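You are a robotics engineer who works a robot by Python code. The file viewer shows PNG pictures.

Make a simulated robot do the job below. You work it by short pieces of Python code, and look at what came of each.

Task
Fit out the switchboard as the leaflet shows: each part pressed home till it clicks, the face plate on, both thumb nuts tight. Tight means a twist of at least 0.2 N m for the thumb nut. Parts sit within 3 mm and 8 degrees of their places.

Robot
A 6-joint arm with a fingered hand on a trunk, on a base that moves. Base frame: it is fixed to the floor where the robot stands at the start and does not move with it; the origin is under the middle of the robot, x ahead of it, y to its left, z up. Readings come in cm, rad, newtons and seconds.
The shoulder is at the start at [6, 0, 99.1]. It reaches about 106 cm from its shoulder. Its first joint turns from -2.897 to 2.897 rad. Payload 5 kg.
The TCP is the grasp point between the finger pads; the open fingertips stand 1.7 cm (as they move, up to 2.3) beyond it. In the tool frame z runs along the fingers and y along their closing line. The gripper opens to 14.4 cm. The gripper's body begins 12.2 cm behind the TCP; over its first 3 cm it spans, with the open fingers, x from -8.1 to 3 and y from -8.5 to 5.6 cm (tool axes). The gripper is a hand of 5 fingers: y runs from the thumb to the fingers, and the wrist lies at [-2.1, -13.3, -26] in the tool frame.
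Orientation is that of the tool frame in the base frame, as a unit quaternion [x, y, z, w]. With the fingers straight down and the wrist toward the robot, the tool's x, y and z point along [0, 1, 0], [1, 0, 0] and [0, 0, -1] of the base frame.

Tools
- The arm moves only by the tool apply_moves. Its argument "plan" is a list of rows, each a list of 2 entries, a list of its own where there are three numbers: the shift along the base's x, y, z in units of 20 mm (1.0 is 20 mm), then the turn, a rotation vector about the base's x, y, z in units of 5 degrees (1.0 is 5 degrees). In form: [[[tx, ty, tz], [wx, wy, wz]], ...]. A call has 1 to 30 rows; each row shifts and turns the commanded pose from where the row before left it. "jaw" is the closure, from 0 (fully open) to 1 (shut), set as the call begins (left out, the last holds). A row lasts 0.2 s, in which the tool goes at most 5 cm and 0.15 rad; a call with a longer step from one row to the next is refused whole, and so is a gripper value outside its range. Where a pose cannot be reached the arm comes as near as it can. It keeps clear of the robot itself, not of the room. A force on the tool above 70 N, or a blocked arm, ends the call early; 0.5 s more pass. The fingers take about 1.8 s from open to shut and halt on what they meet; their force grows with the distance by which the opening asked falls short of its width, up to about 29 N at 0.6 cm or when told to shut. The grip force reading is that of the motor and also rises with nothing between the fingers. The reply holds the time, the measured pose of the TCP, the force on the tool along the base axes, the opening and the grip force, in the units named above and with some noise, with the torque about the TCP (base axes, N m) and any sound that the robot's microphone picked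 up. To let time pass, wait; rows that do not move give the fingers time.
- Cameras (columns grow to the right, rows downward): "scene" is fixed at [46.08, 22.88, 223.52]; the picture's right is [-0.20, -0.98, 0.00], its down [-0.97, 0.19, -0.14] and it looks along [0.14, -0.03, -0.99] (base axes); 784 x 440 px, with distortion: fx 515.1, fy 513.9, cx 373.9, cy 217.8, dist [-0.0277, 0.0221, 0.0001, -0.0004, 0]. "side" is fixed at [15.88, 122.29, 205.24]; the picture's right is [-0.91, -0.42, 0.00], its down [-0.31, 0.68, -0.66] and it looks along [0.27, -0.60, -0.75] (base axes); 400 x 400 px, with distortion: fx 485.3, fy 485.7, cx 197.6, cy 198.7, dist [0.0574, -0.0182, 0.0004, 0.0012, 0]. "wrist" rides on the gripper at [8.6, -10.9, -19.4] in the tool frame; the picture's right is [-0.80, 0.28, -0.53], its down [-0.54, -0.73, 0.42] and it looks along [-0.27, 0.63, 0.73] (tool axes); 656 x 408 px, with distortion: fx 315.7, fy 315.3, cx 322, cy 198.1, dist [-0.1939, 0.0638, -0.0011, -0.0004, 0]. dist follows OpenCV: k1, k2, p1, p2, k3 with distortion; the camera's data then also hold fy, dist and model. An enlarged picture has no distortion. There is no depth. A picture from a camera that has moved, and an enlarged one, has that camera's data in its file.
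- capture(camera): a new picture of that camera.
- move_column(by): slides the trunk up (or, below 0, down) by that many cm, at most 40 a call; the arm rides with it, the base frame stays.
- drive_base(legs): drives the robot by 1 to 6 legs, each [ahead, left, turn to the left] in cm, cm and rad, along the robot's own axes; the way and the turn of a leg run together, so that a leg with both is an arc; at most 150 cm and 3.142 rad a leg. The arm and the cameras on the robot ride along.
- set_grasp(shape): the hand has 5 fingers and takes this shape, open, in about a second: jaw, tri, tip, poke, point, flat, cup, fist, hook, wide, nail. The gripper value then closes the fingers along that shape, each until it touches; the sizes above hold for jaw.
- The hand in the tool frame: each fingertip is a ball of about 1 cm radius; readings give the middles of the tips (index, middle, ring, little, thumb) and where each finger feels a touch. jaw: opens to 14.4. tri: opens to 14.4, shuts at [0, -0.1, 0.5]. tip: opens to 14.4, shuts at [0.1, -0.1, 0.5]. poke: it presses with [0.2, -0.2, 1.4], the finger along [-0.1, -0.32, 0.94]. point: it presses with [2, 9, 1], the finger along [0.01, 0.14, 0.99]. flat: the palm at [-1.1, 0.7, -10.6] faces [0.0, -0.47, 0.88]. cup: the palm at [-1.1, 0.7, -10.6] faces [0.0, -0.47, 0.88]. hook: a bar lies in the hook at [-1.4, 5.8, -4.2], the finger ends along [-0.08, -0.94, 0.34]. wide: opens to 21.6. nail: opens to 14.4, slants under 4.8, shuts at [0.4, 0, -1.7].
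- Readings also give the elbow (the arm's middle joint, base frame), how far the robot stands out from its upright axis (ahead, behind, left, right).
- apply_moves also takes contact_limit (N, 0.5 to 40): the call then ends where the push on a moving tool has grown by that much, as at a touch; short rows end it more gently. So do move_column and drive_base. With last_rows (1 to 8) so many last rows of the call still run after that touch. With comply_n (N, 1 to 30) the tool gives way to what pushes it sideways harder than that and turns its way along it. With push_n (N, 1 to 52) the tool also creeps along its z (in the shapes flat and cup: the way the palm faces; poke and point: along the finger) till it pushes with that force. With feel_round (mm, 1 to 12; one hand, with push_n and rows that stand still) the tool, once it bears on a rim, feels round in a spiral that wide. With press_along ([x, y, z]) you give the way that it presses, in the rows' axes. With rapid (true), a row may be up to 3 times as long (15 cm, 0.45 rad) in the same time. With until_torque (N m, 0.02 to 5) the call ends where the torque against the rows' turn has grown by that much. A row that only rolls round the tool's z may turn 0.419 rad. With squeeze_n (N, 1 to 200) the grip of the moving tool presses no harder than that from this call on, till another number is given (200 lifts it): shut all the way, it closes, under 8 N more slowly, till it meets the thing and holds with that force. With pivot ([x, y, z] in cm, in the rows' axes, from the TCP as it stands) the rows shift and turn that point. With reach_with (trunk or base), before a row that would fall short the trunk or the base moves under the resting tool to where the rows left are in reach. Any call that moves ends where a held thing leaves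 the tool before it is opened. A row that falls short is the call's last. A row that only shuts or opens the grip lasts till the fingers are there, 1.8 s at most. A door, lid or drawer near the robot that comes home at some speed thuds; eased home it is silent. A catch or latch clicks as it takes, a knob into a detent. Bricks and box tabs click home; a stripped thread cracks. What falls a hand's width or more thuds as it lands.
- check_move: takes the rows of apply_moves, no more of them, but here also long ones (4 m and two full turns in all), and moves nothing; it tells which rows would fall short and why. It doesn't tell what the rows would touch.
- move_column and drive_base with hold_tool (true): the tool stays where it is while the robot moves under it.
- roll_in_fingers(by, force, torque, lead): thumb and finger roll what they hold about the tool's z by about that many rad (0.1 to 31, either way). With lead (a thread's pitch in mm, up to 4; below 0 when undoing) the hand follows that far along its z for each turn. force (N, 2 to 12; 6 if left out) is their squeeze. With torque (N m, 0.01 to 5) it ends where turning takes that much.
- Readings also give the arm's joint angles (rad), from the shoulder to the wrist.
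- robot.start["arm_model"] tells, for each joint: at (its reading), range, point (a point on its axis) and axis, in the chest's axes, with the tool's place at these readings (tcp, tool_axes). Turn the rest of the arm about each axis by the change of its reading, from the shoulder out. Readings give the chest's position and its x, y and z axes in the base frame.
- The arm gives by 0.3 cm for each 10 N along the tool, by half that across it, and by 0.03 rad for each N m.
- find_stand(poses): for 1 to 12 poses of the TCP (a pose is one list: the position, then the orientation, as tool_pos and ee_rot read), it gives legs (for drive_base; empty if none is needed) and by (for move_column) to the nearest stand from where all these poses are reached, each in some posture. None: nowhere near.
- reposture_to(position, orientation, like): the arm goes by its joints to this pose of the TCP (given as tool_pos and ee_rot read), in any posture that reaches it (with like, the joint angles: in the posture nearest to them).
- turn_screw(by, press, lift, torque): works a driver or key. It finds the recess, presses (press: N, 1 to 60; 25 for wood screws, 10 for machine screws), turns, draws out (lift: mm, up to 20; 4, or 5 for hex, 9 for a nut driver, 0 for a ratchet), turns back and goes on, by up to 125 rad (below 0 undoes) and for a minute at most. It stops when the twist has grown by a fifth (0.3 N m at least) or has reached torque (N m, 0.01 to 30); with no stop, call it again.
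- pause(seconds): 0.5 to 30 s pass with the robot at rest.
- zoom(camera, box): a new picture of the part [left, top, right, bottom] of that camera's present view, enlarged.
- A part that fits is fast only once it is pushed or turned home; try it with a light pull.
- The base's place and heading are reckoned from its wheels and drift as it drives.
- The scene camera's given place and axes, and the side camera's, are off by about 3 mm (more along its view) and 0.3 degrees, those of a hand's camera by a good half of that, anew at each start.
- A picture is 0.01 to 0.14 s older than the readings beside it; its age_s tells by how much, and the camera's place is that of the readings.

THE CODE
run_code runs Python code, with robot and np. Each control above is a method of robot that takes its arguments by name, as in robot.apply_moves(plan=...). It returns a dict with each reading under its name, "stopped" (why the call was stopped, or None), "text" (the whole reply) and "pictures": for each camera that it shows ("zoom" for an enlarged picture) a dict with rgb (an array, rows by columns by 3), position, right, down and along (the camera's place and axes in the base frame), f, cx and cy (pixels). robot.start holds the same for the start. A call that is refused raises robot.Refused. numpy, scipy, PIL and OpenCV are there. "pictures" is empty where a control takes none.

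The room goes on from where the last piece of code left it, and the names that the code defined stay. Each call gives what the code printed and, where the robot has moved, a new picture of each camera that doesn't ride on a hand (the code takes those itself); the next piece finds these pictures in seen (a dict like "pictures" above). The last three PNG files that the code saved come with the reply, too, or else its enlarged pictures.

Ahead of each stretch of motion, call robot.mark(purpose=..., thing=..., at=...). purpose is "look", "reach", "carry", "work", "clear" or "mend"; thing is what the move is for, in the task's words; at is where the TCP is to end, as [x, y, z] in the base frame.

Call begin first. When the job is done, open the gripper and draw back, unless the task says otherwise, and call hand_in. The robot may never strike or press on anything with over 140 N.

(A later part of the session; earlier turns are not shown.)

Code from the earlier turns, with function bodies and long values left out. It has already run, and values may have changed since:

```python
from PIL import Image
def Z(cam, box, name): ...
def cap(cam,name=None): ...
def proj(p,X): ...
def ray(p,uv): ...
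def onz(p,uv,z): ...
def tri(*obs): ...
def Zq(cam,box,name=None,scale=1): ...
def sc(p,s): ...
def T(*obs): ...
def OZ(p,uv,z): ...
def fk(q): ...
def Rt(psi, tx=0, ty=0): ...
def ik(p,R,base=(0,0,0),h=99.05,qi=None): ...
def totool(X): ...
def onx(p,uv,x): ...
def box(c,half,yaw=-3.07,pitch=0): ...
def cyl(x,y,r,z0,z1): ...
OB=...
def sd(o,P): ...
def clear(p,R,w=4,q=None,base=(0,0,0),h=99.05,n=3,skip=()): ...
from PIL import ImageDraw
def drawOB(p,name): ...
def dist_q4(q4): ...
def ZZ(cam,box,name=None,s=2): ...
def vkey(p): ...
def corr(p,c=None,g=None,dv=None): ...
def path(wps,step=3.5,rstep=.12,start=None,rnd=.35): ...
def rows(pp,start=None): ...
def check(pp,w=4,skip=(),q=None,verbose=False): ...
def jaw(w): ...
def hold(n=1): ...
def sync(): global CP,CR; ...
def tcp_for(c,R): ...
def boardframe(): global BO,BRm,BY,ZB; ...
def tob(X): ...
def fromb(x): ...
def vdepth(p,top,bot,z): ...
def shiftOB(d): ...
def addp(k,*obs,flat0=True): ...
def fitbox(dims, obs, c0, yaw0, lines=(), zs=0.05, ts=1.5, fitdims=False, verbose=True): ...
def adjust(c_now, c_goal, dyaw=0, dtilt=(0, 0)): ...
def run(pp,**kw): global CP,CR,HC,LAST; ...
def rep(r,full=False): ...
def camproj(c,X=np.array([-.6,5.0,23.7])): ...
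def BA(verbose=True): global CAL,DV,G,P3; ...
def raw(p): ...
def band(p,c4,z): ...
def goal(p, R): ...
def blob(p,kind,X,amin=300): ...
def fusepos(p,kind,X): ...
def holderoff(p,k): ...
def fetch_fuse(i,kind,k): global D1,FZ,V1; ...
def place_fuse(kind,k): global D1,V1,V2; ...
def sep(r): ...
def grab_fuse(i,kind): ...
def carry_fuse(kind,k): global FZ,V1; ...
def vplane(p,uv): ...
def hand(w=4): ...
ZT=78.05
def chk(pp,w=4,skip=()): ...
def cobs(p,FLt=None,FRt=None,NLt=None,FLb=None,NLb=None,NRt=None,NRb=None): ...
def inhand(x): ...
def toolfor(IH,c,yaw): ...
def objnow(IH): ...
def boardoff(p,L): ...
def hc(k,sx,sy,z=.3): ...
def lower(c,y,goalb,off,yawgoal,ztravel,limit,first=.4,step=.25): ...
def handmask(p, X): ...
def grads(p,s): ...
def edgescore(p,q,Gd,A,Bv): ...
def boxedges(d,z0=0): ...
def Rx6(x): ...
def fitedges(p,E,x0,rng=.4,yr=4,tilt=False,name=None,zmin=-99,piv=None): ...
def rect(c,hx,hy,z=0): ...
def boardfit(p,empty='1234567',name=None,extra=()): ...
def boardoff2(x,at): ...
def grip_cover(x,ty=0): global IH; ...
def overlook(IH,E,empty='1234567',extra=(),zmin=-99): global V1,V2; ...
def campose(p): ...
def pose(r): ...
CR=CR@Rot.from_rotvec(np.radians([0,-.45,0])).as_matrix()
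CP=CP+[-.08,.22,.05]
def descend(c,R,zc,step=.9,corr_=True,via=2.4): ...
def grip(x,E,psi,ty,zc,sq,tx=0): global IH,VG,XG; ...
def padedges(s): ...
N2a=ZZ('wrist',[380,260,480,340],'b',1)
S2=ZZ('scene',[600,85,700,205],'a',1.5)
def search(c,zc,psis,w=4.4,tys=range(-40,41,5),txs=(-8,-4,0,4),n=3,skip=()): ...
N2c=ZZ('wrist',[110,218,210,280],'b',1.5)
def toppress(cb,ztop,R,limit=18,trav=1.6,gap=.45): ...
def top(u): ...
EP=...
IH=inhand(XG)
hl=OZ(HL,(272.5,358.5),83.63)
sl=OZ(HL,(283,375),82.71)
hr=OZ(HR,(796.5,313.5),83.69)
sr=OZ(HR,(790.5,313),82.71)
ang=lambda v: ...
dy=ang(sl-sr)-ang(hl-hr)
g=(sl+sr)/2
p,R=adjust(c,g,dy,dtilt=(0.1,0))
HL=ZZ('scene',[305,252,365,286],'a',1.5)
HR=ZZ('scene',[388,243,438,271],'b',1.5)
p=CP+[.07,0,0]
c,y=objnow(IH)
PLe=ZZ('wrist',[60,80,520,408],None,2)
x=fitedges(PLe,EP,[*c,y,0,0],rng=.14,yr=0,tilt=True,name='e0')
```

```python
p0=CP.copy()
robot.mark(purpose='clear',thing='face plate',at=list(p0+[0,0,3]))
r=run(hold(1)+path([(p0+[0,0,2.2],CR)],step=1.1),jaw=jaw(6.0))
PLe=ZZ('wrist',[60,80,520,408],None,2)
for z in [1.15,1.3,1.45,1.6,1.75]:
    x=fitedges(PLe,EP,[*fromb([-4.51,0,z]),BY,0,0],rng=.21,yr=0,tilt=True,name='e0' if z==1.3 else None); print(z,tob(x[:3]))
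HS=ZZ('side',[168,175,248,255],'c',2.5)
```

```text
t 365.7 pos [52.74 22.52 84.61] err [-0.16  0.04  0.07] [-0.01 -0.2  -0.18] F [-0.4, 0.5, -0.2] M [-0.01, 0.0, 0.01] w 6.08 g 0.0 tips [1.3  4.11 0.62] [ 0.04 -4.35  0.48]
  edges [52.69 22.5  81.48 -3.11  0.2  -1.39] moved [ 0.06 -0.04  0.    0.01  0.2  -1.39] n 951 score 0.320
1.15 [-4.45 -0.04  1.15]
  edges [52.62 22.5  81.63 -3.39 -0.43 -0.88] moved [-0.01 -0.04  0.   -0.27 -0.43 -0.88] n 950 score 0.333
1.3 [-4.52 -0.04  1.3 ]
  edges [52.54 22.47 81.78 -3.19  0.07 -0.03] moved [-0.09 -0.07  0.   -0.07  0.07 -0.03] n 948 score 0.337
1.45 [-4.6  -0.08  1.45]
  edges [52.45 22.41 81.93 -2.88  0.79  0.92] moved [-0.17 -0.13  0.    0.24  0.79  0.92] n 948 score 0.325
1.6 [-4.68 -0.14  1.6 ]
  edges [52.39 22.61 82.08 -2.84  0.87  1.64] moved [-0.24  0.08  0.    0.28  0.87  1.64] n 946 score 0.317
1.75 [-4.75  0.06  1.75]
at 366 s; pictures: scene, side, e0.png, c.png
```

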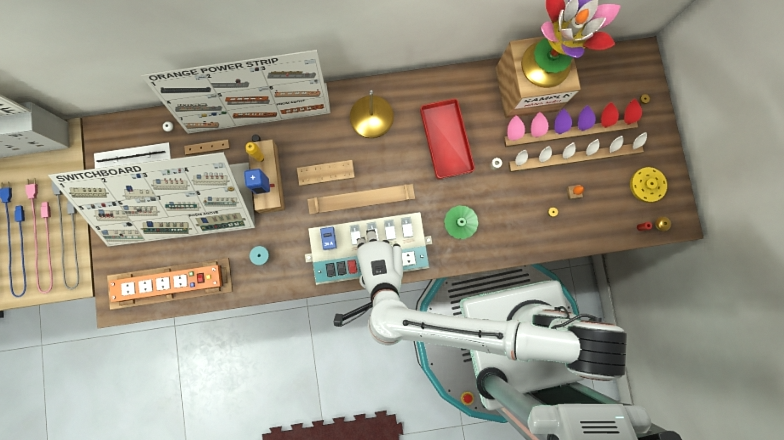

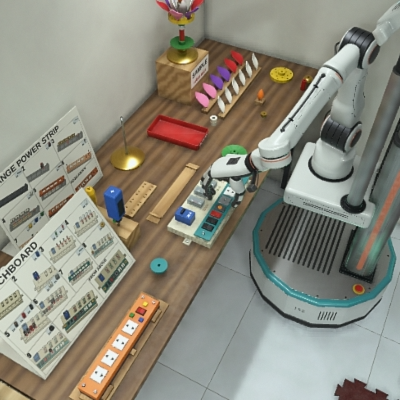

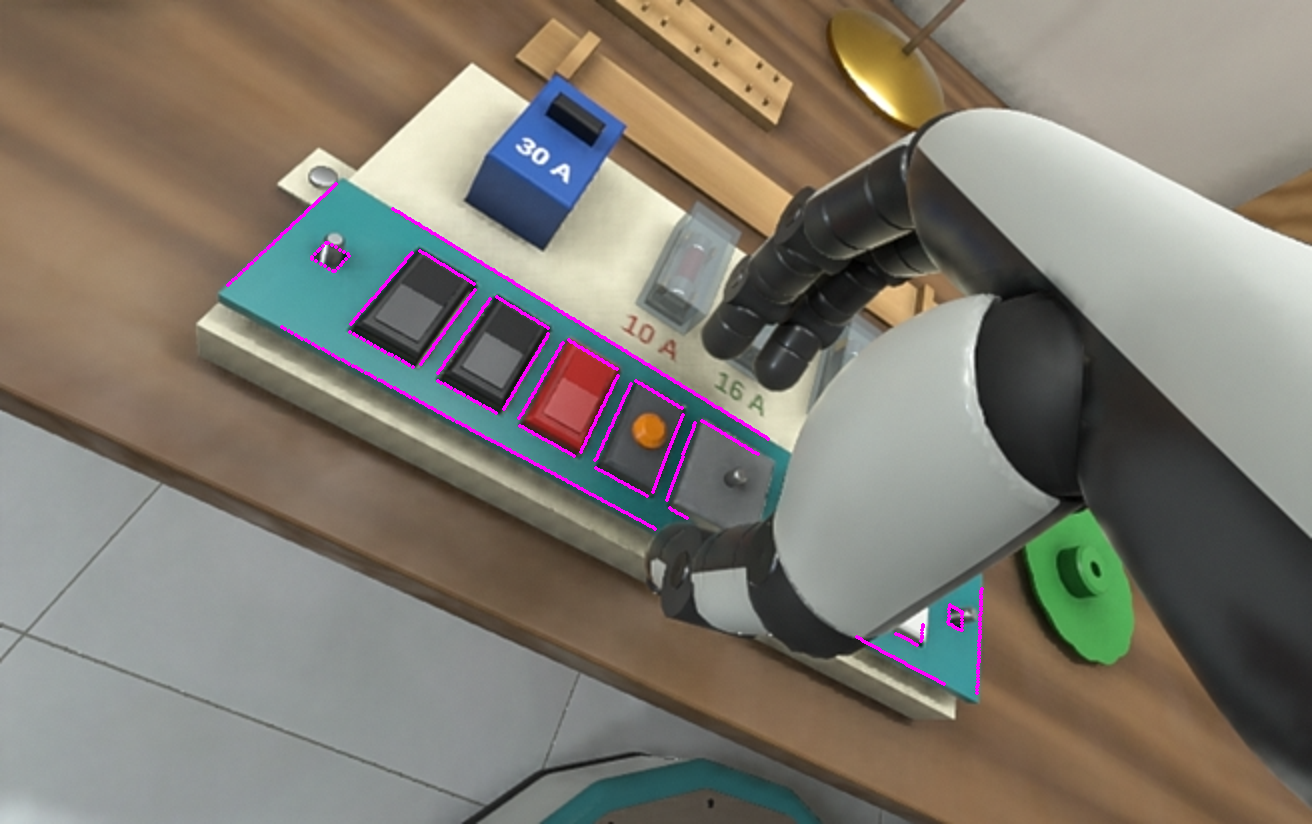

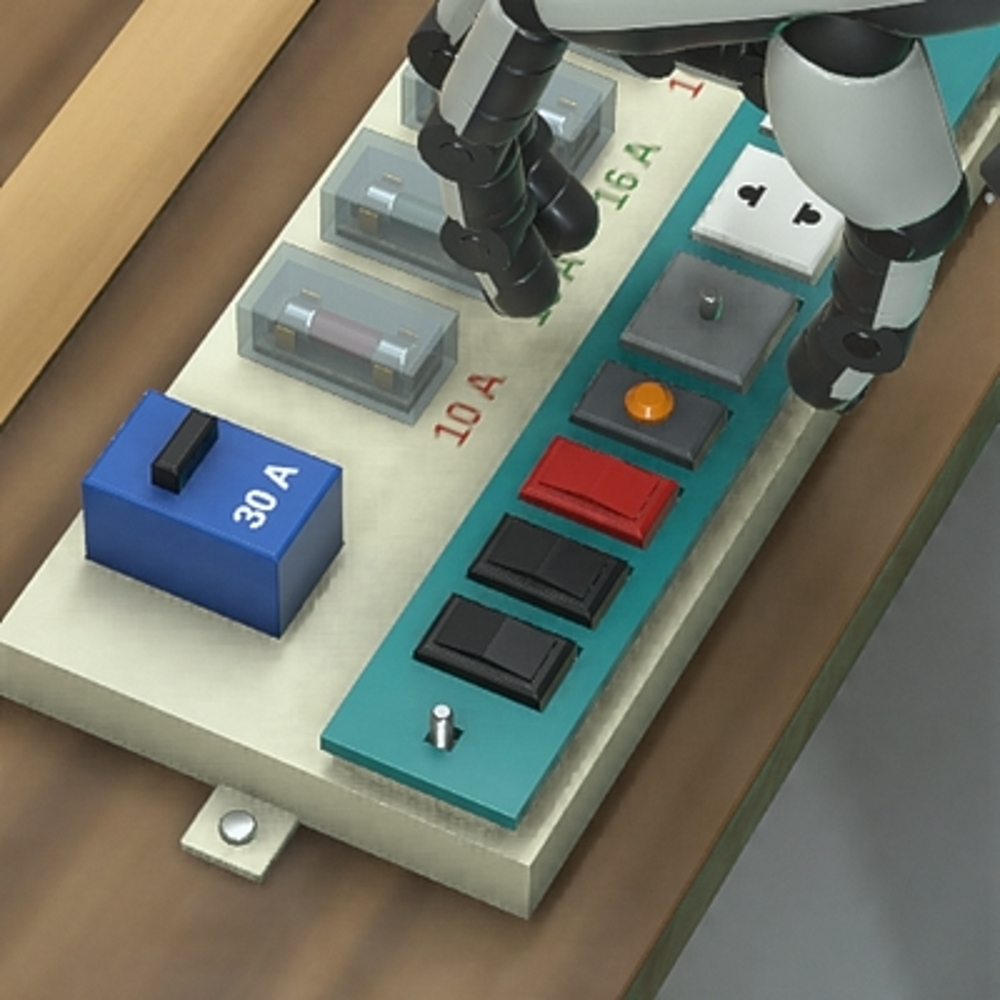

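```python
E1=ZZ('side',[188,225,220,250],'a',2.5)
E2=ZZ('wrist',[105,150,215,235],'b',1.5)
N1s=ZZ('scene',[540,200,566,224],'c',1)
```

```text
at 366 s; pictures: a.png, b.png, c.png
```

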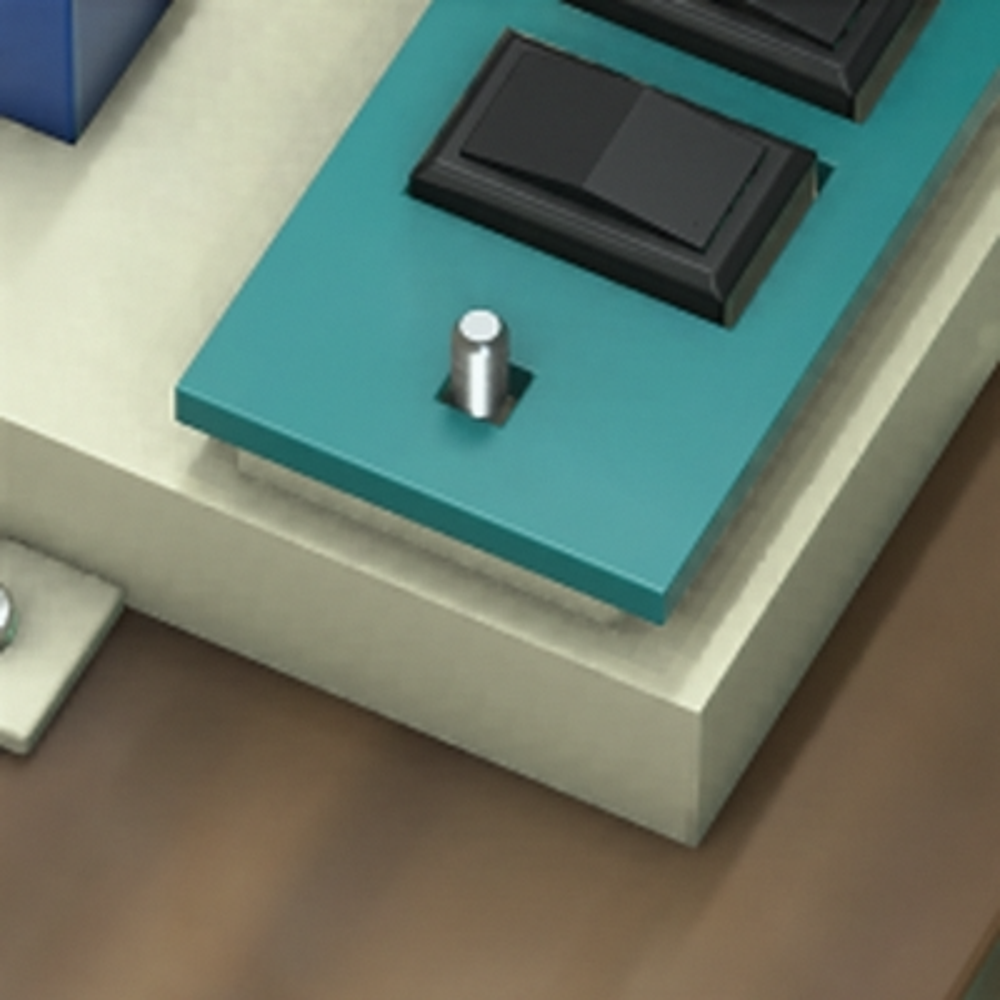

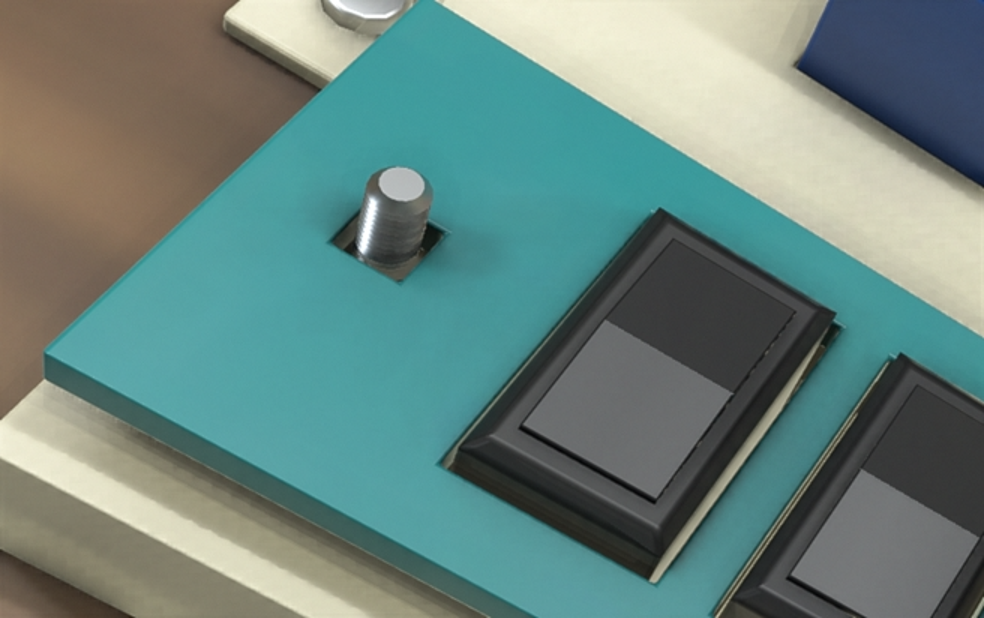

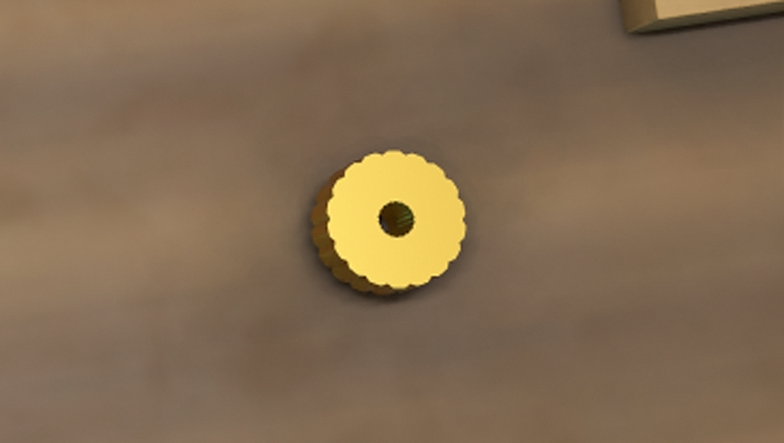

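```python
X2=T((N2c,(358.5,316)),(N2a,(382,258)),(S2,(562.5,75.5))); print('nut2 top',X2)
def ring(p,uvs,z):
    P_=np.array([OZ(p,u,z) for u in uvs])[:,:2]; A=np.c_[2*P_,np.ones(len(P_))]; s=np.linalg.lstsq(A,(P_**2).sum(1),rcond=None)[0]; return s[:2],np.sqrt(s[2]+s[:2]@s[:2])
for z in (79.2,79.3,79.4):
    print(z,ring(N2c,[(545,308),(385,149),(300,154),(163,262),(156,335),(200,435),(318,489),(392,488),(515,410),(500,197)],z), ring(N2c,[(409,316),(358,272),(308,320),(358,360)],z))
print('bottom',ring(N2c,[(125,315),(118,362),(131,412),(165,466),(215,502),(280,516),(335,511)],ZT))
print(ring(N1s,[(466,222),(393,150),(327,215),(400,289),(446,170),(347,268)],79.3), ring(N1s,[(311,225),(320,260),(350,286),(380,294)],ZT))
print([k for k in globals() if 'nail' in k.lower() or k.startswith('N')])
```

```text
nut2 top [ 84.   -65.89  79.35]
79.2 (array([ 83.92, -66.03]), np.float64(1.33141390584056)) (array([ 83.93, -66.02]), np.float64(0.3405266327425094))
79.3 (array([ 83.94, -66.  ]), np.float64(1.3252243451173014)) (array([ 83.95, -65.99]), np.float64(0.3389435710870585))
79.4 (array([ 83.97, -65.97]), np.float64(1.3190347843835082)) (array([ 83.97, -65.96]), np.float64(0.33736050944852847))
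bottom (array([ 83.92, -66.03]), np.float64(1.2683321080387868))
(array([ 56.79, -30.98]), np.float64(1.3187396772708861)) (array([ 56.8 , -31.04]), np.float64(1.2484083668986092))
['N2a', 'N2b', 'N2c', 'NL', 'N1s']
at 366 s; pictures: none, as the robot has not moved
```

```python
n1=np.array([56.8,-31.0,ZT]); n2=np.array([83.93,-66.02,ZT])
OB['plate']=box(fromb([-4.51,0,1.0]),[2.78,15.6,.3],BY); OB['psup']=box([71.5,21.5,78.6],[2.2,15.2,.55],BY)
print(OB['flame'],OB['flamebox'][:3],OB['wbead'],OB['covers'][:3],tob(OB['covers'][1]))
p0=CP.copy()
for psi in (-75,-95,-110,-125):
    Rn=Rt(psi); pn=n1+[0,0,-.6]
    pp=path([(p0+[0,0,2.5],CR),((58,-3,89),Rt(psi*.55)),(pn+[0,1,10],Rn),(pn+[0,0,4],Rn),(pn,Rn)]); print(psi); chk(pp,3.6,skip=('table',))
```

```text
('c', array([ 61.2 , -38.95,  81.58]), 1.5, 3.6000000000000014) ('b', array([ 61.2 , -38.95,  78.98]), array([1.8, 1.8, 1.1])) ('c', array([ 73.56, -18.16,  79.57]), 1.4, 1.5249999999999986) ('b', array([60.98, 17.88, 81.33]), array([2.7 , 8.5 , 1.05])) [ 4.08 -4.2   1.  ]
-75
rows 20 ikerr 0.36 maxdq 0.12 min|q6| 1.14 qend [-0.05 -0.35  2.56 -1.1   1.14  1.53] [(1.6, 'flamebox', 'idx', (57, -31, 77)), (1.9, 'flame', 'idx', (57, -31, 77)), (2.4, 'sw', 'tip', (53, 22, 86)), (2.6, 'reg', 'tip', (53, 22, 86))]
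would fall short: row 13, 14, 15, 16, 17 (row 13: the arm would meet the robot's body; short by 0.6 cm and 0.017 rad; no clear posture reaches the last pose from here; it does with the base 0.0 cm ahe
-95
rows 20 ikerr 0.00 maxdq 0.11 min|q6| 1.26 qend [-0.08 -0.22  2.45 -1.09  1.36  1.74] [(2.1, 'flamebox', 'idx', (57, -31, 77)), (2.4, 'sw', 'tip', (53, 22, 86)), (2.5, 'flame', 'idx', (57, -31, 77)), (2.6, 'reg', 'tip', (53, 22, 86))]
every row is in reach
-110
rows 21 ikerr 0.00 maxdq 0.11 min|q6| 1.26 qend [-0.07 -0.12  2.36 -1.05  1.5   1.85] [(2.4, 'sw', 'tip', (53, 22, 86)), (2.6, 'reg', 'tip', (53, 22, 86)), (2.7, 'plate', 'tip', (53, 22, 86)), (2.8, 'shaft', 'tip', (53, 22, 86))]
every row is in reach
-125
rows 23 ikerr 0.00 maxdq 0.12 min|q6| 1.26 qend [-0.03 -0.03  2.26 -1.    1.63  1.96] [(2.3, 'sw', 'tip', (53, 22, 86)), (2.6, 'reg', 'tip', (53, 22, 86)), (2.7, 'plate', 'tip', (53, 22, 86)), (2.8, 'shaft', 'tip', (53, 22, 86))]
every row is in reach
at 366 s; pictures: scene, side
```

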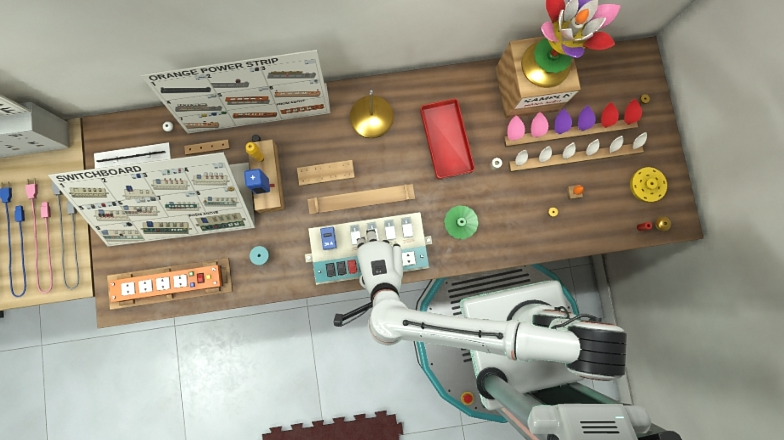

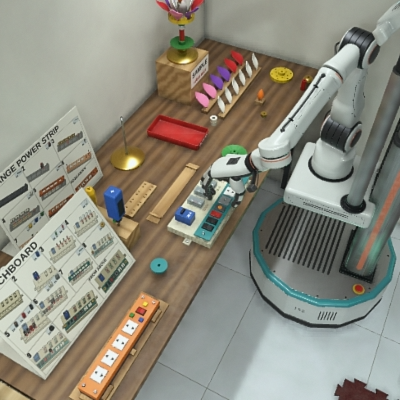

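```python
Rn=Rt(-108); NP=np.array([0.3,-0.15,-1.75])
pn=n1-Rn@np.array([NP[0],NP[1],-.65])
pp=path([(p0+[0,0,2.2],CR),((58,-3,88.5),Rt(-60)),(pn+[0,2,9],Rn),(pn+[0,0,7],Rn)])
if chk(pp,6):
    robot.mark(purpose='reach',thing='thumb nut',at=list(pn))
    r=run(pp); r=robot.set_grasp(shape='nail'); LAST=r; rep(r)
    r=run(path([(pn+[0,0,3.4],Rn)],step=.55),jaw=jaw(3.7))
    print(r['text'][:600])
    V=ZZ('wrist',[220,170,420,360],'a',1.5); Sd=ZZ('side',[235,75,305,145],'b',2.5); Sc=ZZ('scene',[515,175,595,250],'c',1.5)
```

```text
rows 19 ikerr 0.00 maxdq 0.11 min|q6| 1.26 qend [-0.07 -0.25  2.28 -1.11  1.69  1.63] [(2.4, 'covers', 'tip', (53, 22, 86)), (2.8, 'sw', 'tip', (53, 22, 86)), (3.0, 'plate', 'tip', (53, 22, 86)), (3.1, 'reg', 'tip', (53, 22, 86))]
every row is in reach
t 370.1 pos [ 56.23 -30.95  84.42] err [-0.24  0.1   0.02] [ 0.02 -0.26  0.23] F [0.5, -0.4, -0.2] M [0.0, 0.0, -0.03] w 6.07 g 0.1 tips [1.3  4.11 0.62] [ 0.04 -4.35  0.48]
t 371.0 pos [ 56.23 -30.97  84.41] err [-0.23  0.08  0.01] [-0.09 -0.24  0.23] F [-0.6, 0.4, -0.3] M [0.02, 0.0, -0.02] w 13.14 g 0.1 tips [0.   8.1  0.37] [ 0.   -8.16  0.27]
t 373.2 pos [ 56.18 -30.88  80.87] err [-0.29  0.17  0.07] [-0.   -0.19  0.19] F [-1.2, 0.4, 0.3] M [-0.07, -0.02, 0.0] w 3.88 g 0.0 tips [ 0.2   2.91 -1.61] [ 0.28 -3.21 -1.72]
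clock: 373.2
tool_pos: [56.31, -30.99, 80.83]
ee_rot: [0.988, -0.155, 0.003, 0.0]
wrist_force: [-1.2, 0.4, 0.3]
moment: [-0.07, -0.02, 0.0]
width: 3.88
grip_force: 0.0
shape: nail
fingertips: [[0.2, 2.91, -1.61], [-1.29, -0.61, -6.72], [-3.44, -0.97, -7.76], [-5.16, -1.24, -8.86], [0.28, -3.21, -1.72]]
joint angles: [-0.072, -0.209, 0.0, 2.344, -1.08, 1.583, 1.738]
elbow: [21.62, -20.57, 125.42]
joints allow a turn about the tool's z of: [2.269, -0.524]
trunk travel left (down, up): [-31.0, 28.0]
robot x, y, heading: [19.13, -20.18, 0.003]
stands out: [51.2, 31.9, 31.9, 31.9]
chest position: [
at 373 s; pictures: scene, side, a.png, b.png, c.png
```

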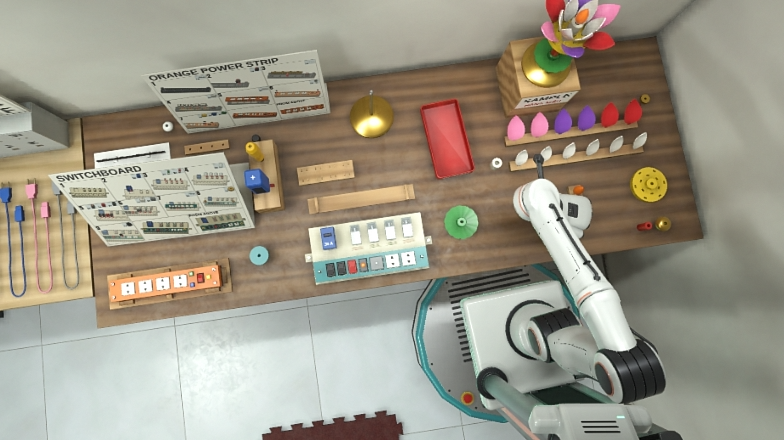

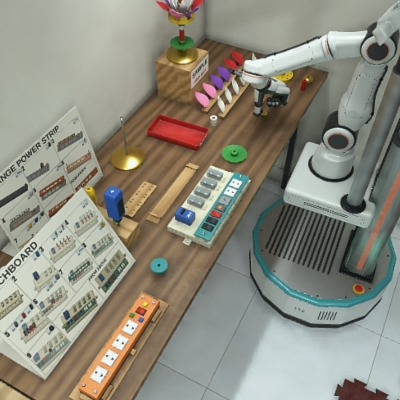

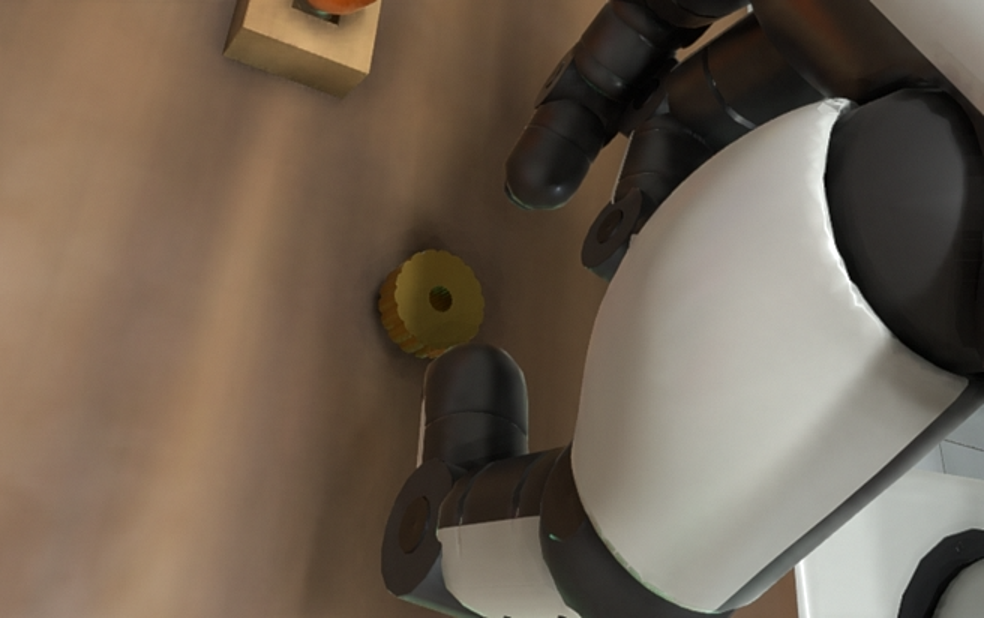

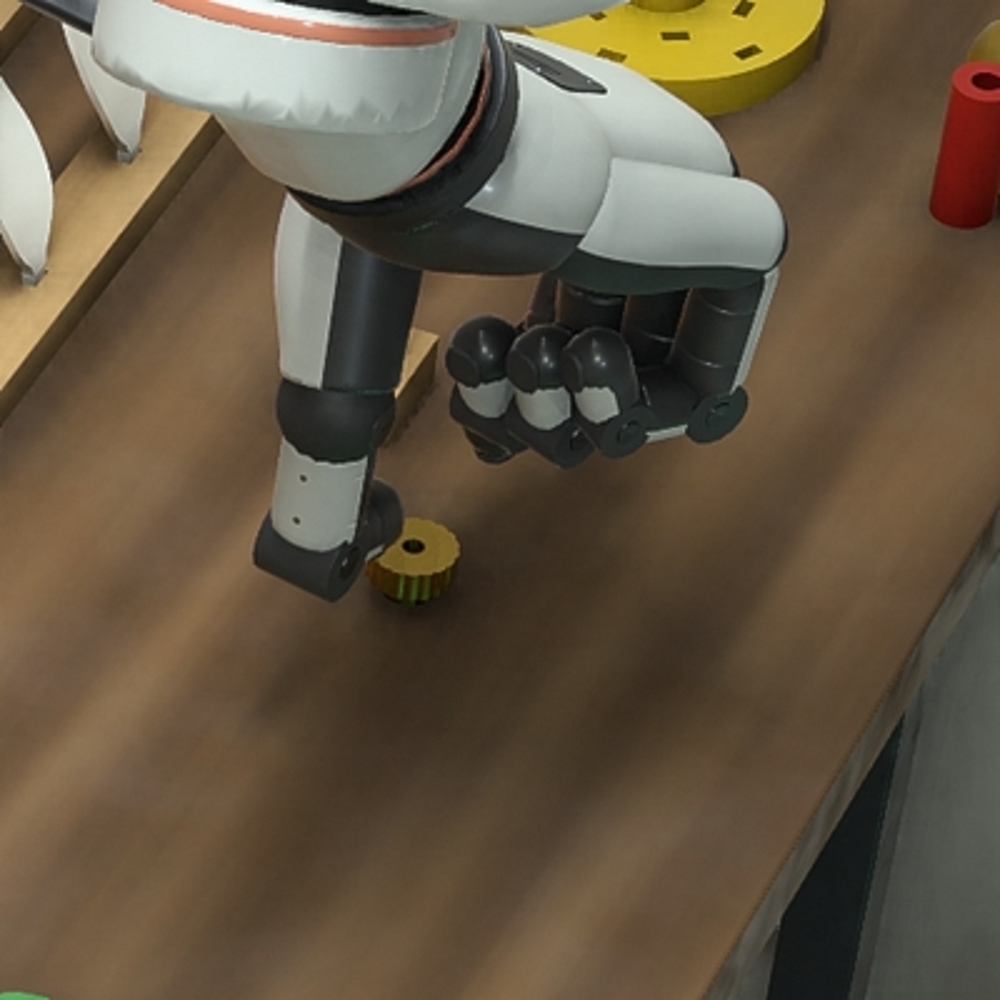

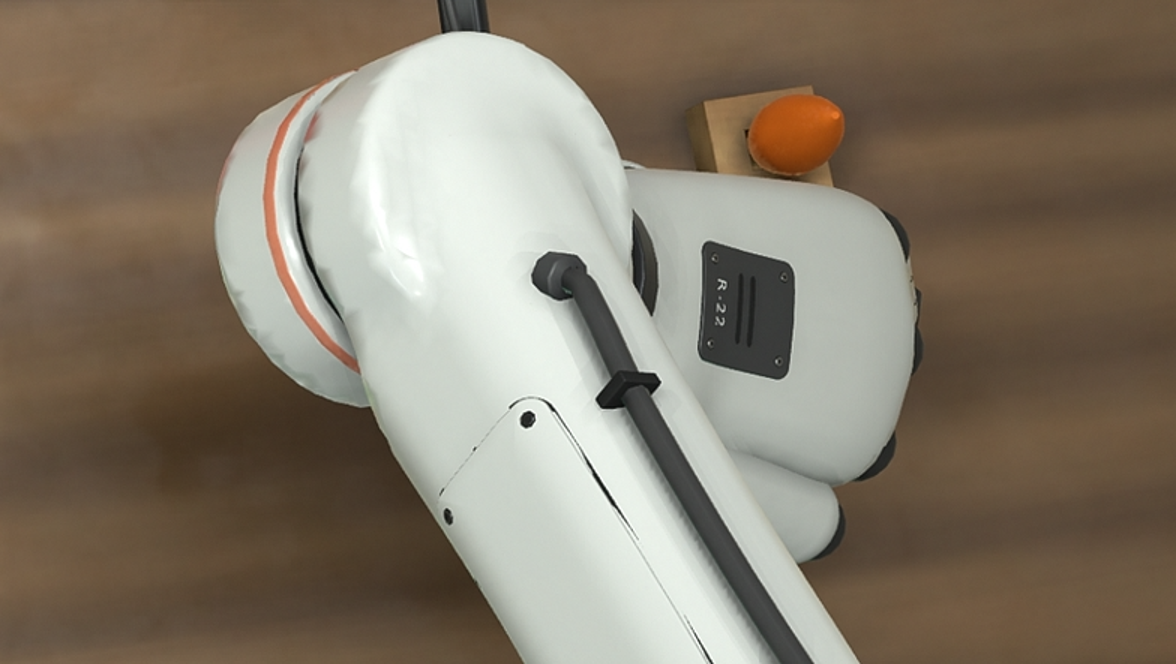

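```python
V=ZZ('wrist',[285,225,365,305],'a',1.5); Sd=ZZ('side',[254,104,274,124],'b',2)
```

```text
at 373 s; pictures: a.png, b.png
```

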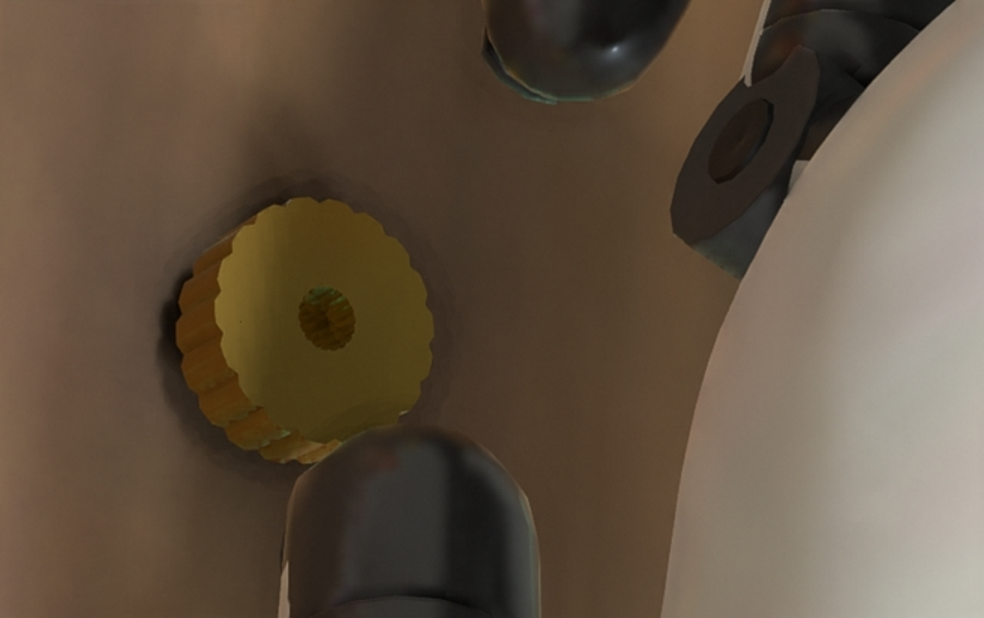

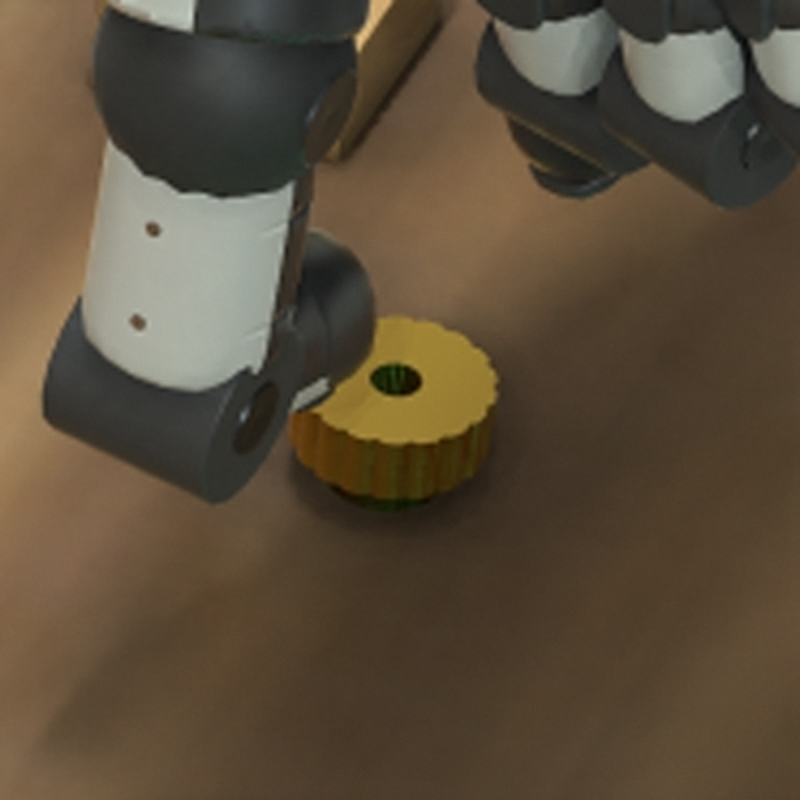

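```python
X1=T((V,(327,318)),(Sd,(396,379)),(N1s,(396,219))); print(X1, T((V,(327,318)),(Sd,(396,379))),T((Sd,(396,379)),(N1s,(396,219))))
def circ(c,r,z,n=60): a=np.linspace(0,2*np.pi,n,endpoint=False); return np.c_[c[0]+r*np.cos(a),c[1]+r*np.sin(a),np.ones(n)*z]
def draw(p,Xs,name,cf=raw):
    im=Image.fromarray(p['rgb']); d=ImageDraw.Draw(im)
    for X,col in zip(Xs,[(255,0,255),(0,255,255),(255,255,255),(255,0,0),(0,255,0)]):
        for a in proj(cf(p),X): d.ellipse([a[0]-1.5,a[1]-1.5,a[0]+1.5,a[1]+1.5],fill=col)
    im.save(name+'.png')
for p,u,nm in[(V,(327,318),'a'),(Sd,(396,379),'b')]:
    c=OZ(p,u,X1[2]); draw(p,[circ(c,1.3,X1[2]),circ(c,1.3,X1[2]-.9),circ(c,.85,X1[2]-1.5)],nm,corr); print(c)
```

```text
[ 56.76 -30.9   79.47] [ 56.74 -30.9   79.46] [ 56.79 -30.95  79.38]
[ 56.71 -30.94  79.47]
[ 56.76 -30.84  79.47]
at 373 s; pictures: a.png, b.png
```

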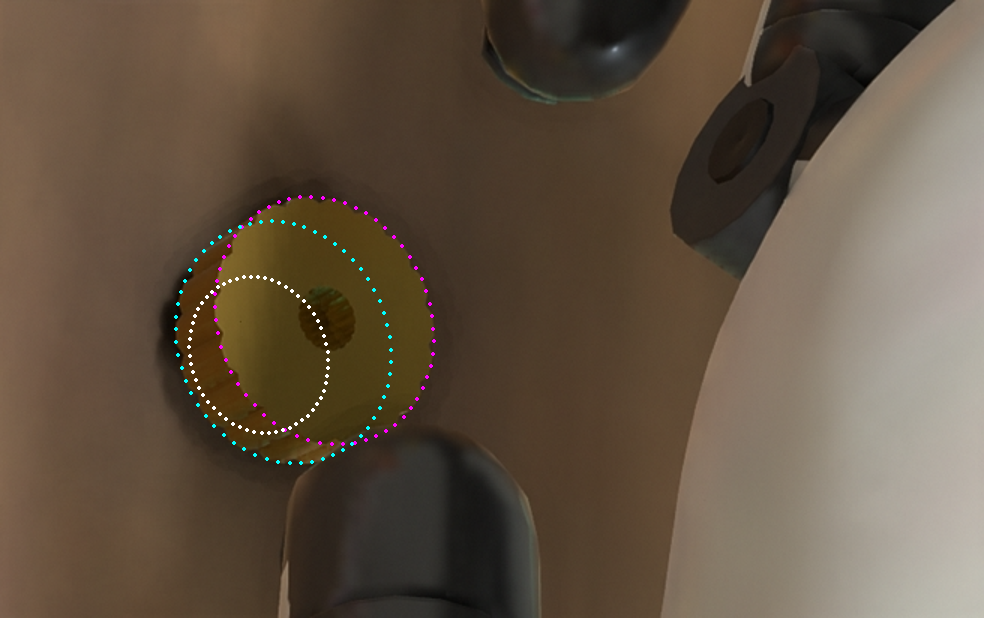

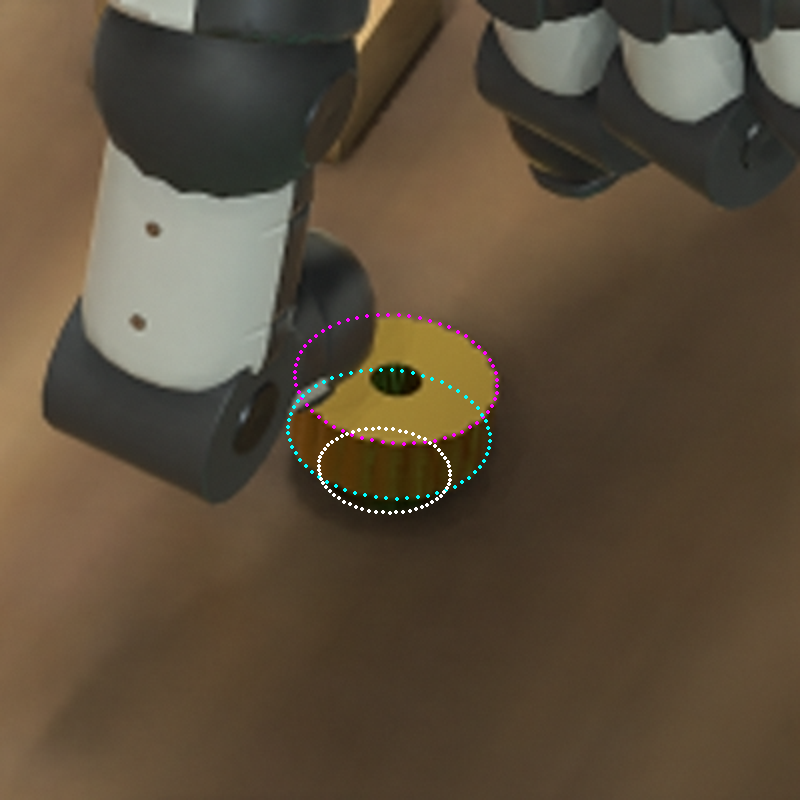

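```python
NP=np.array([0.27,-0.1,-1.68]); HN=1.43
c=onz(raw(V),(327,318),ZT+HN); tp,tR=pose(LAST)
pg=np.r_[c[:2],ZT+1.15]-Rn@NP+(CP-tp)*[.85,.85,.5]
r=run(path([(pg+[0,0,1.8],Rn),(pg,Rn)],step=.6),contact_limit=3)
r=run(hold(4),jaw=1,squeeze_n=5); print(r['fingertips'])
V=ZZ('wrist',[290,215,370,295],'a',1.5)
```

```text
t 375.7 pos [ 56.41 -30.98  77.52] err [-0.26  0.11  0.04] [-0.08 -0.2   0.34] F [-0.4, 0.7, -0.1] M [0.0, 0.03, -0.02] w 3.84 g 0.0 tips [ 0.31  2.9  -1.61] [ 0.18 -2.93 -1.77]
t 377.6 pos [ 56.41 -30.99  77.5 ] err [-0.26  0.1   0.01] [-0.05 -0.18  0.34] F [-0.3, -0.9, 0.4] M [0.01, 0.02, -0.01] w 2.0 g 4.5 tips [ 0.4   1.98 -1.59] [ 0.28 -2.33 -1.77]
   > mean force: [-0.07, -0.09, 0.42]
   > touch: [[0.31, 1.09, -1.58], -, -, -, [0.27, -1.41, -1.86]]
[[0.4, 1.98, -1.59], [-1.19, -0.55, -7.71], [-3.5, -0.82, -8.78], [-5.24, -0.89, -9.54], [0.28, -2.33, -1.77]]
at 378 s; pictures: scene, side, a.png
```

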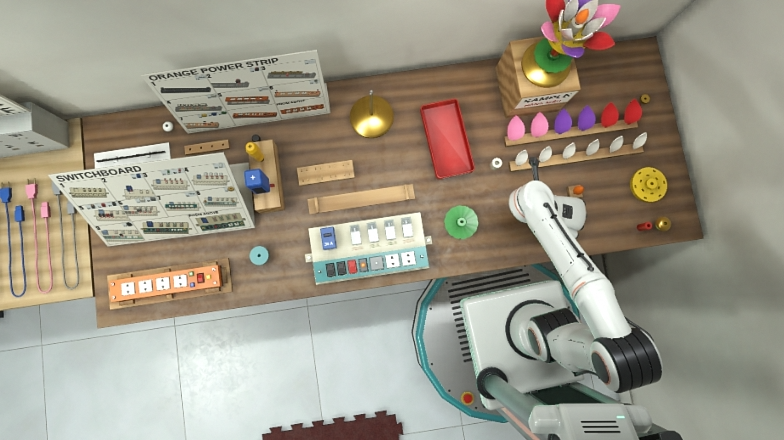

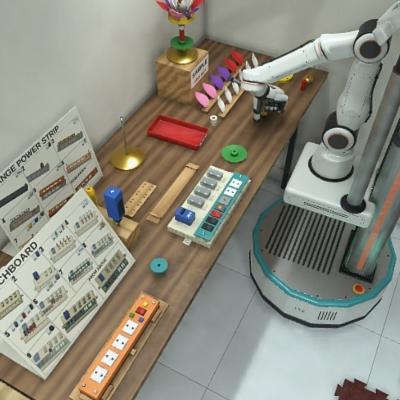

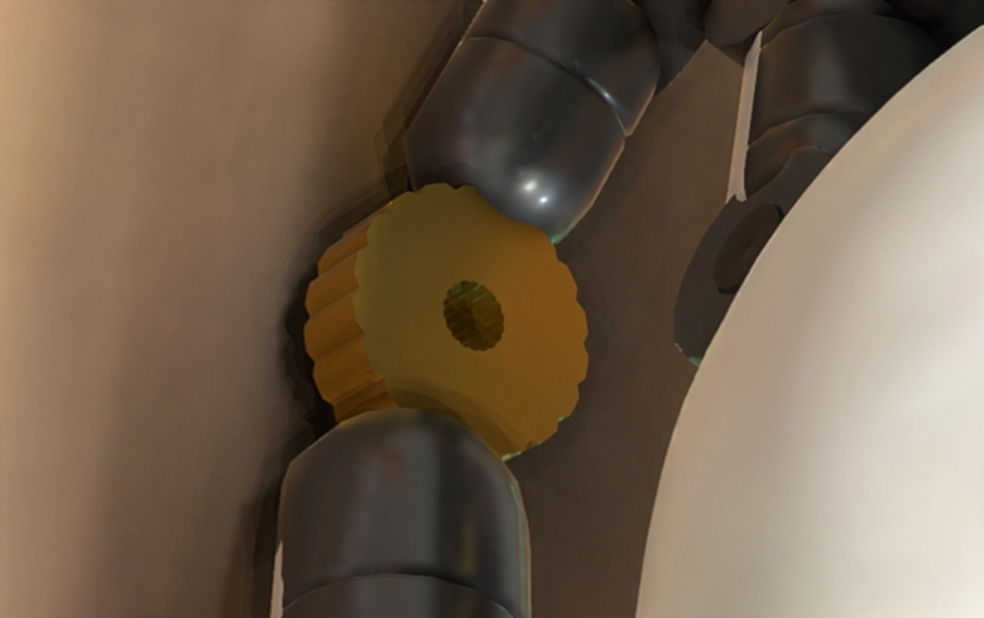

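```python
hand_tip=hand if 'hand_tip' not in globals() else hand_tip
SHAPE='nail'
def hand(w=4):
    if SHAPE!='nail': return hand_tip(w)
    N,S=hand_tip(w); keep=[i for i,n in enumerate(N) if n not in('tip','idx','thumb')]; N=[N[i] for i in keep]; S=[list(S[i]) for i in keep]
    def seg(a,b,r,n,nm):
        for t in np.linspace(0,1,n): N.append(nm); S.append([*(np.array(a)*(1-t)+np.array(b)*t),r])
    yi=w/2+.85; yt=w/2+1.1
    it=(.35,yi,-1.6); idp=(.5,yi+1.75,-2.55); ip=(.8,3.9+yi*.45,-5.2); im=(1.1,4.45,-10.6)
    seg(it,idp,1.0,3,'tip'); seg(idp,ip,1.2,4,'idx'); seg(ip,im,1.25,5,'idx')
    tt=(.28,-yt,-1.77); ti=(.3,-yt-2.8,-2.5); tm=(.5,-3.9-yt*.5,-7); tc=(1,-3.7,-13)
    seg(tt,ti,1.1,4,'tip'); seg(ti,tm,1.3,4,'thumb'); seg(tm,tc,1.6,2,'thumb'); seg(np.array(tm)*.7+np.array(tc)*.3,np.array(tm)*.3+np.array(tc)*.7,2.2,2,'thumb')
    return N,np.array(S,float)
def poly(r,z,n=16,side=False):
    a=np.linspace(0,2*np.pi,n+1); P_=np.c_[r*np.cos(a),r*np.sin(a),np.ones(n+1)*z]
    return [(P_[i],P_[i+1],[(P_[i]+P_[i+1])*[1,1,0]/np.linalg.norm((P_[i]+P_[i+1])[:2])] if side else None) for i in range(n)]
EN=poly(.34,0,12)+poly(1.28,0,24)+poly(1.28,-.9,24,True)
c=onz(raw(V),(473,316),ZT+HN); XG=fitedges(V,EN,[*c,0,0,0],rng=.07,yr=0,name='e0'); XG[3]=0; IH=inhand(XG); print(IH[0])
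p1=CP.copy(); Rs=Rt(0); SR=np.array(P3['studR']); pt=SR+[0,0,.4+HN]-Rs@IH[0]+[.15,-.2,0]
wps=[(p1+[0,0,3],CR),(p1+[1.5,4,7],Rt(-98)),((60,-8,85.5),Rt(-50)),(pt+[1,-1.5,2.6],Rt(-4)),(pt+[0,0,1.3],Rs)]
pp=path([(p1+[0,0,1.6],CR)],step=.8); pp+=path(wps,step=3,start=pp[-1]); pp+=path([(pt,Rs)],step=.7,start=pp[-1])
ok=chk(pp,2.6); print(clear(pt-[0,0,1.5],Rs,2.6,n=5))
```

```text
edges [ 56.85 -30.93  79.48  -0.02   0.     0.  ] moved [ 0.   -0.01  0.   -0.02  0.    0.  ] n 95 score 0.259
[ 0.41 -0.19 -1.98]
rows 22 ikerr 0.00 maxdq 0.09 min|q6| 1.04 qend [-1.08 -0.36  2.42 -1.03  1.04  1.23] [(1.3, 'studR', 'tip', (52, 8, 83)), (1.4, 'table', 'thumb', (57, -31, 78)), (1.5, 'plate', 'tip', (52, 8, 83)), (2.0, 'sock', 'tip', (52, 8, 83))]
every row is in reach
[(0.0, 'plate', 'tip'), (0.6, 'studR', 'tip'), (1.2, 'covers', 'idx'), (1.2, 'sock', 'tip'), (2.1, 'board', 'idx')]
at 378 s; pictures: scene, side, e0.png
```

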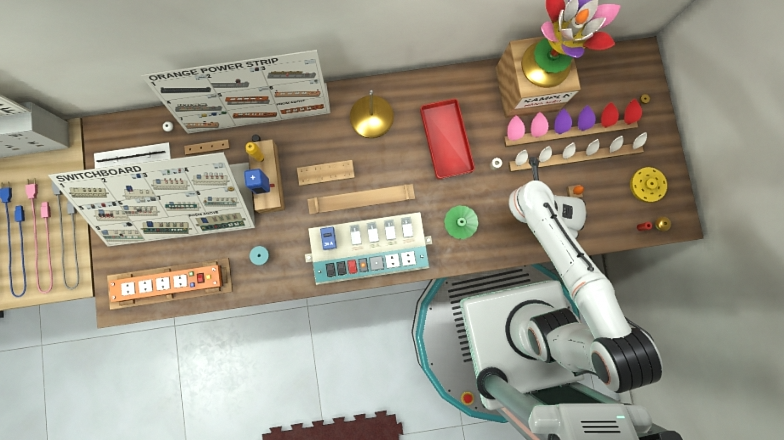

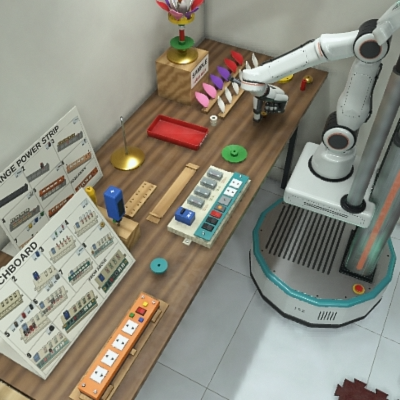

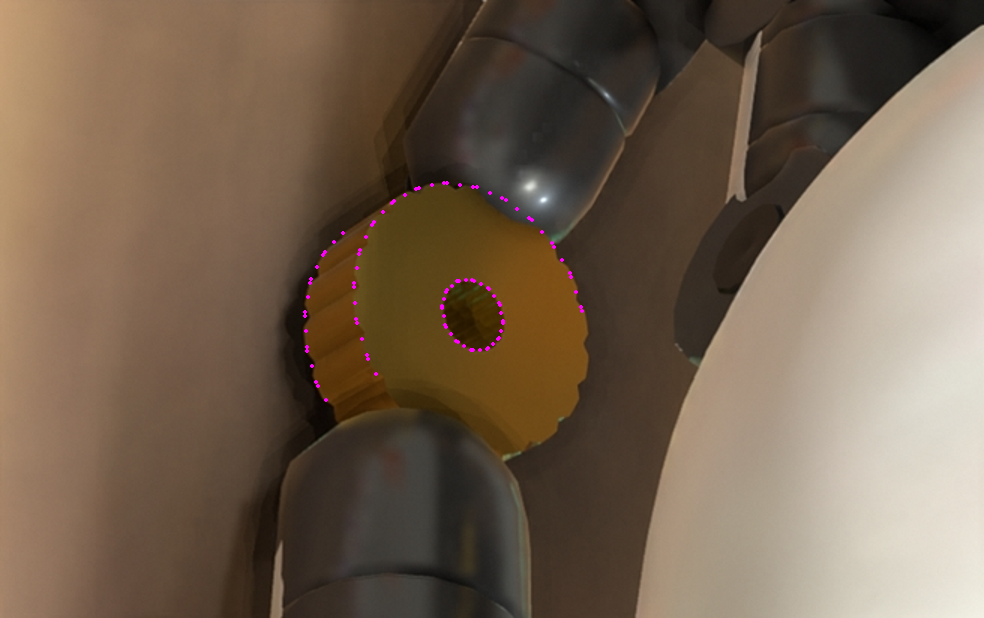

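```python
wps=[(p1+[0,0,3],CR),(p1+[1.5,4,7],Rt(-98)),((60,-8,85.8),Rt(-50)),(pt+[1,-1.5,2.6],Rt(-4)),(pt+[0,0,1.6],Rs)]
pp=path([(p1+[0,0,1.6],CR)],step=.8); pp+=path(wps,step=3,start=pp[-1])
if chk(pp,2.6):
    robot.mark(purpose='carry',thing='thumb nut',at=list(pt-[0,0,.7]))
    r=run(pp); print(sep(r))
    V=ZZ('wrist',[270,215,370,305],None,1.5); c,y=objnow(IH); x=fitedges(V,EN,[*c,0,0,0],rng=.07,yr=0,tilt=True,piv=[0,0,-.3])
    draw(V,[circ(x,1.28,x[2]),circ(x,1.28,x[2]-.9),circ(SR,.19,SR[2],20),circ(SR,.3,ZB+1.3,20)],'a')
    Sd=ZZ('side',[215,155,260,200],'b',2.5)
```

```text
rows 20 ikerr 0.00 maxdq 0.08 min|q6| 1.08 qend [-1.08 -0.38  2.4  -1.02  1.08  1.18] [(1.4, 'table', 'thumb', (57, -31, 78)), (2.6, 'studR', 'tip', (52, 8, 84)), (3.0, 'flamebox', 'idx', (57, -31, 78)), (3.1, 'plate', 'tip', (52, 8, 84))]
every row is in reach
t 382.2 pos [51.97  8.17 84.35] err [-0.22  0.29  0.18] [-0.09  0.07  0.35] F [0.3, 0.7, -0.7] M [0.01, 0.03, 0.01] w 1.97 g 4.9 tips [ 0.4   1.98 -1.59] [ 0.31 -2.3  -1.72]
   > touch: [[0.4, 1.12, -1.58], -, -, -, [0.41, -1.42, -1.83]]
4.279999999999999
  edges [51.78  8.62 86.33  1.   -0.58  0.82] moved [ 0.01  0.05 -0.    1.   -0.58  0.82] n 94 score 0.269
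at 382 s; pictures: scene, side, a.png, b.png
```

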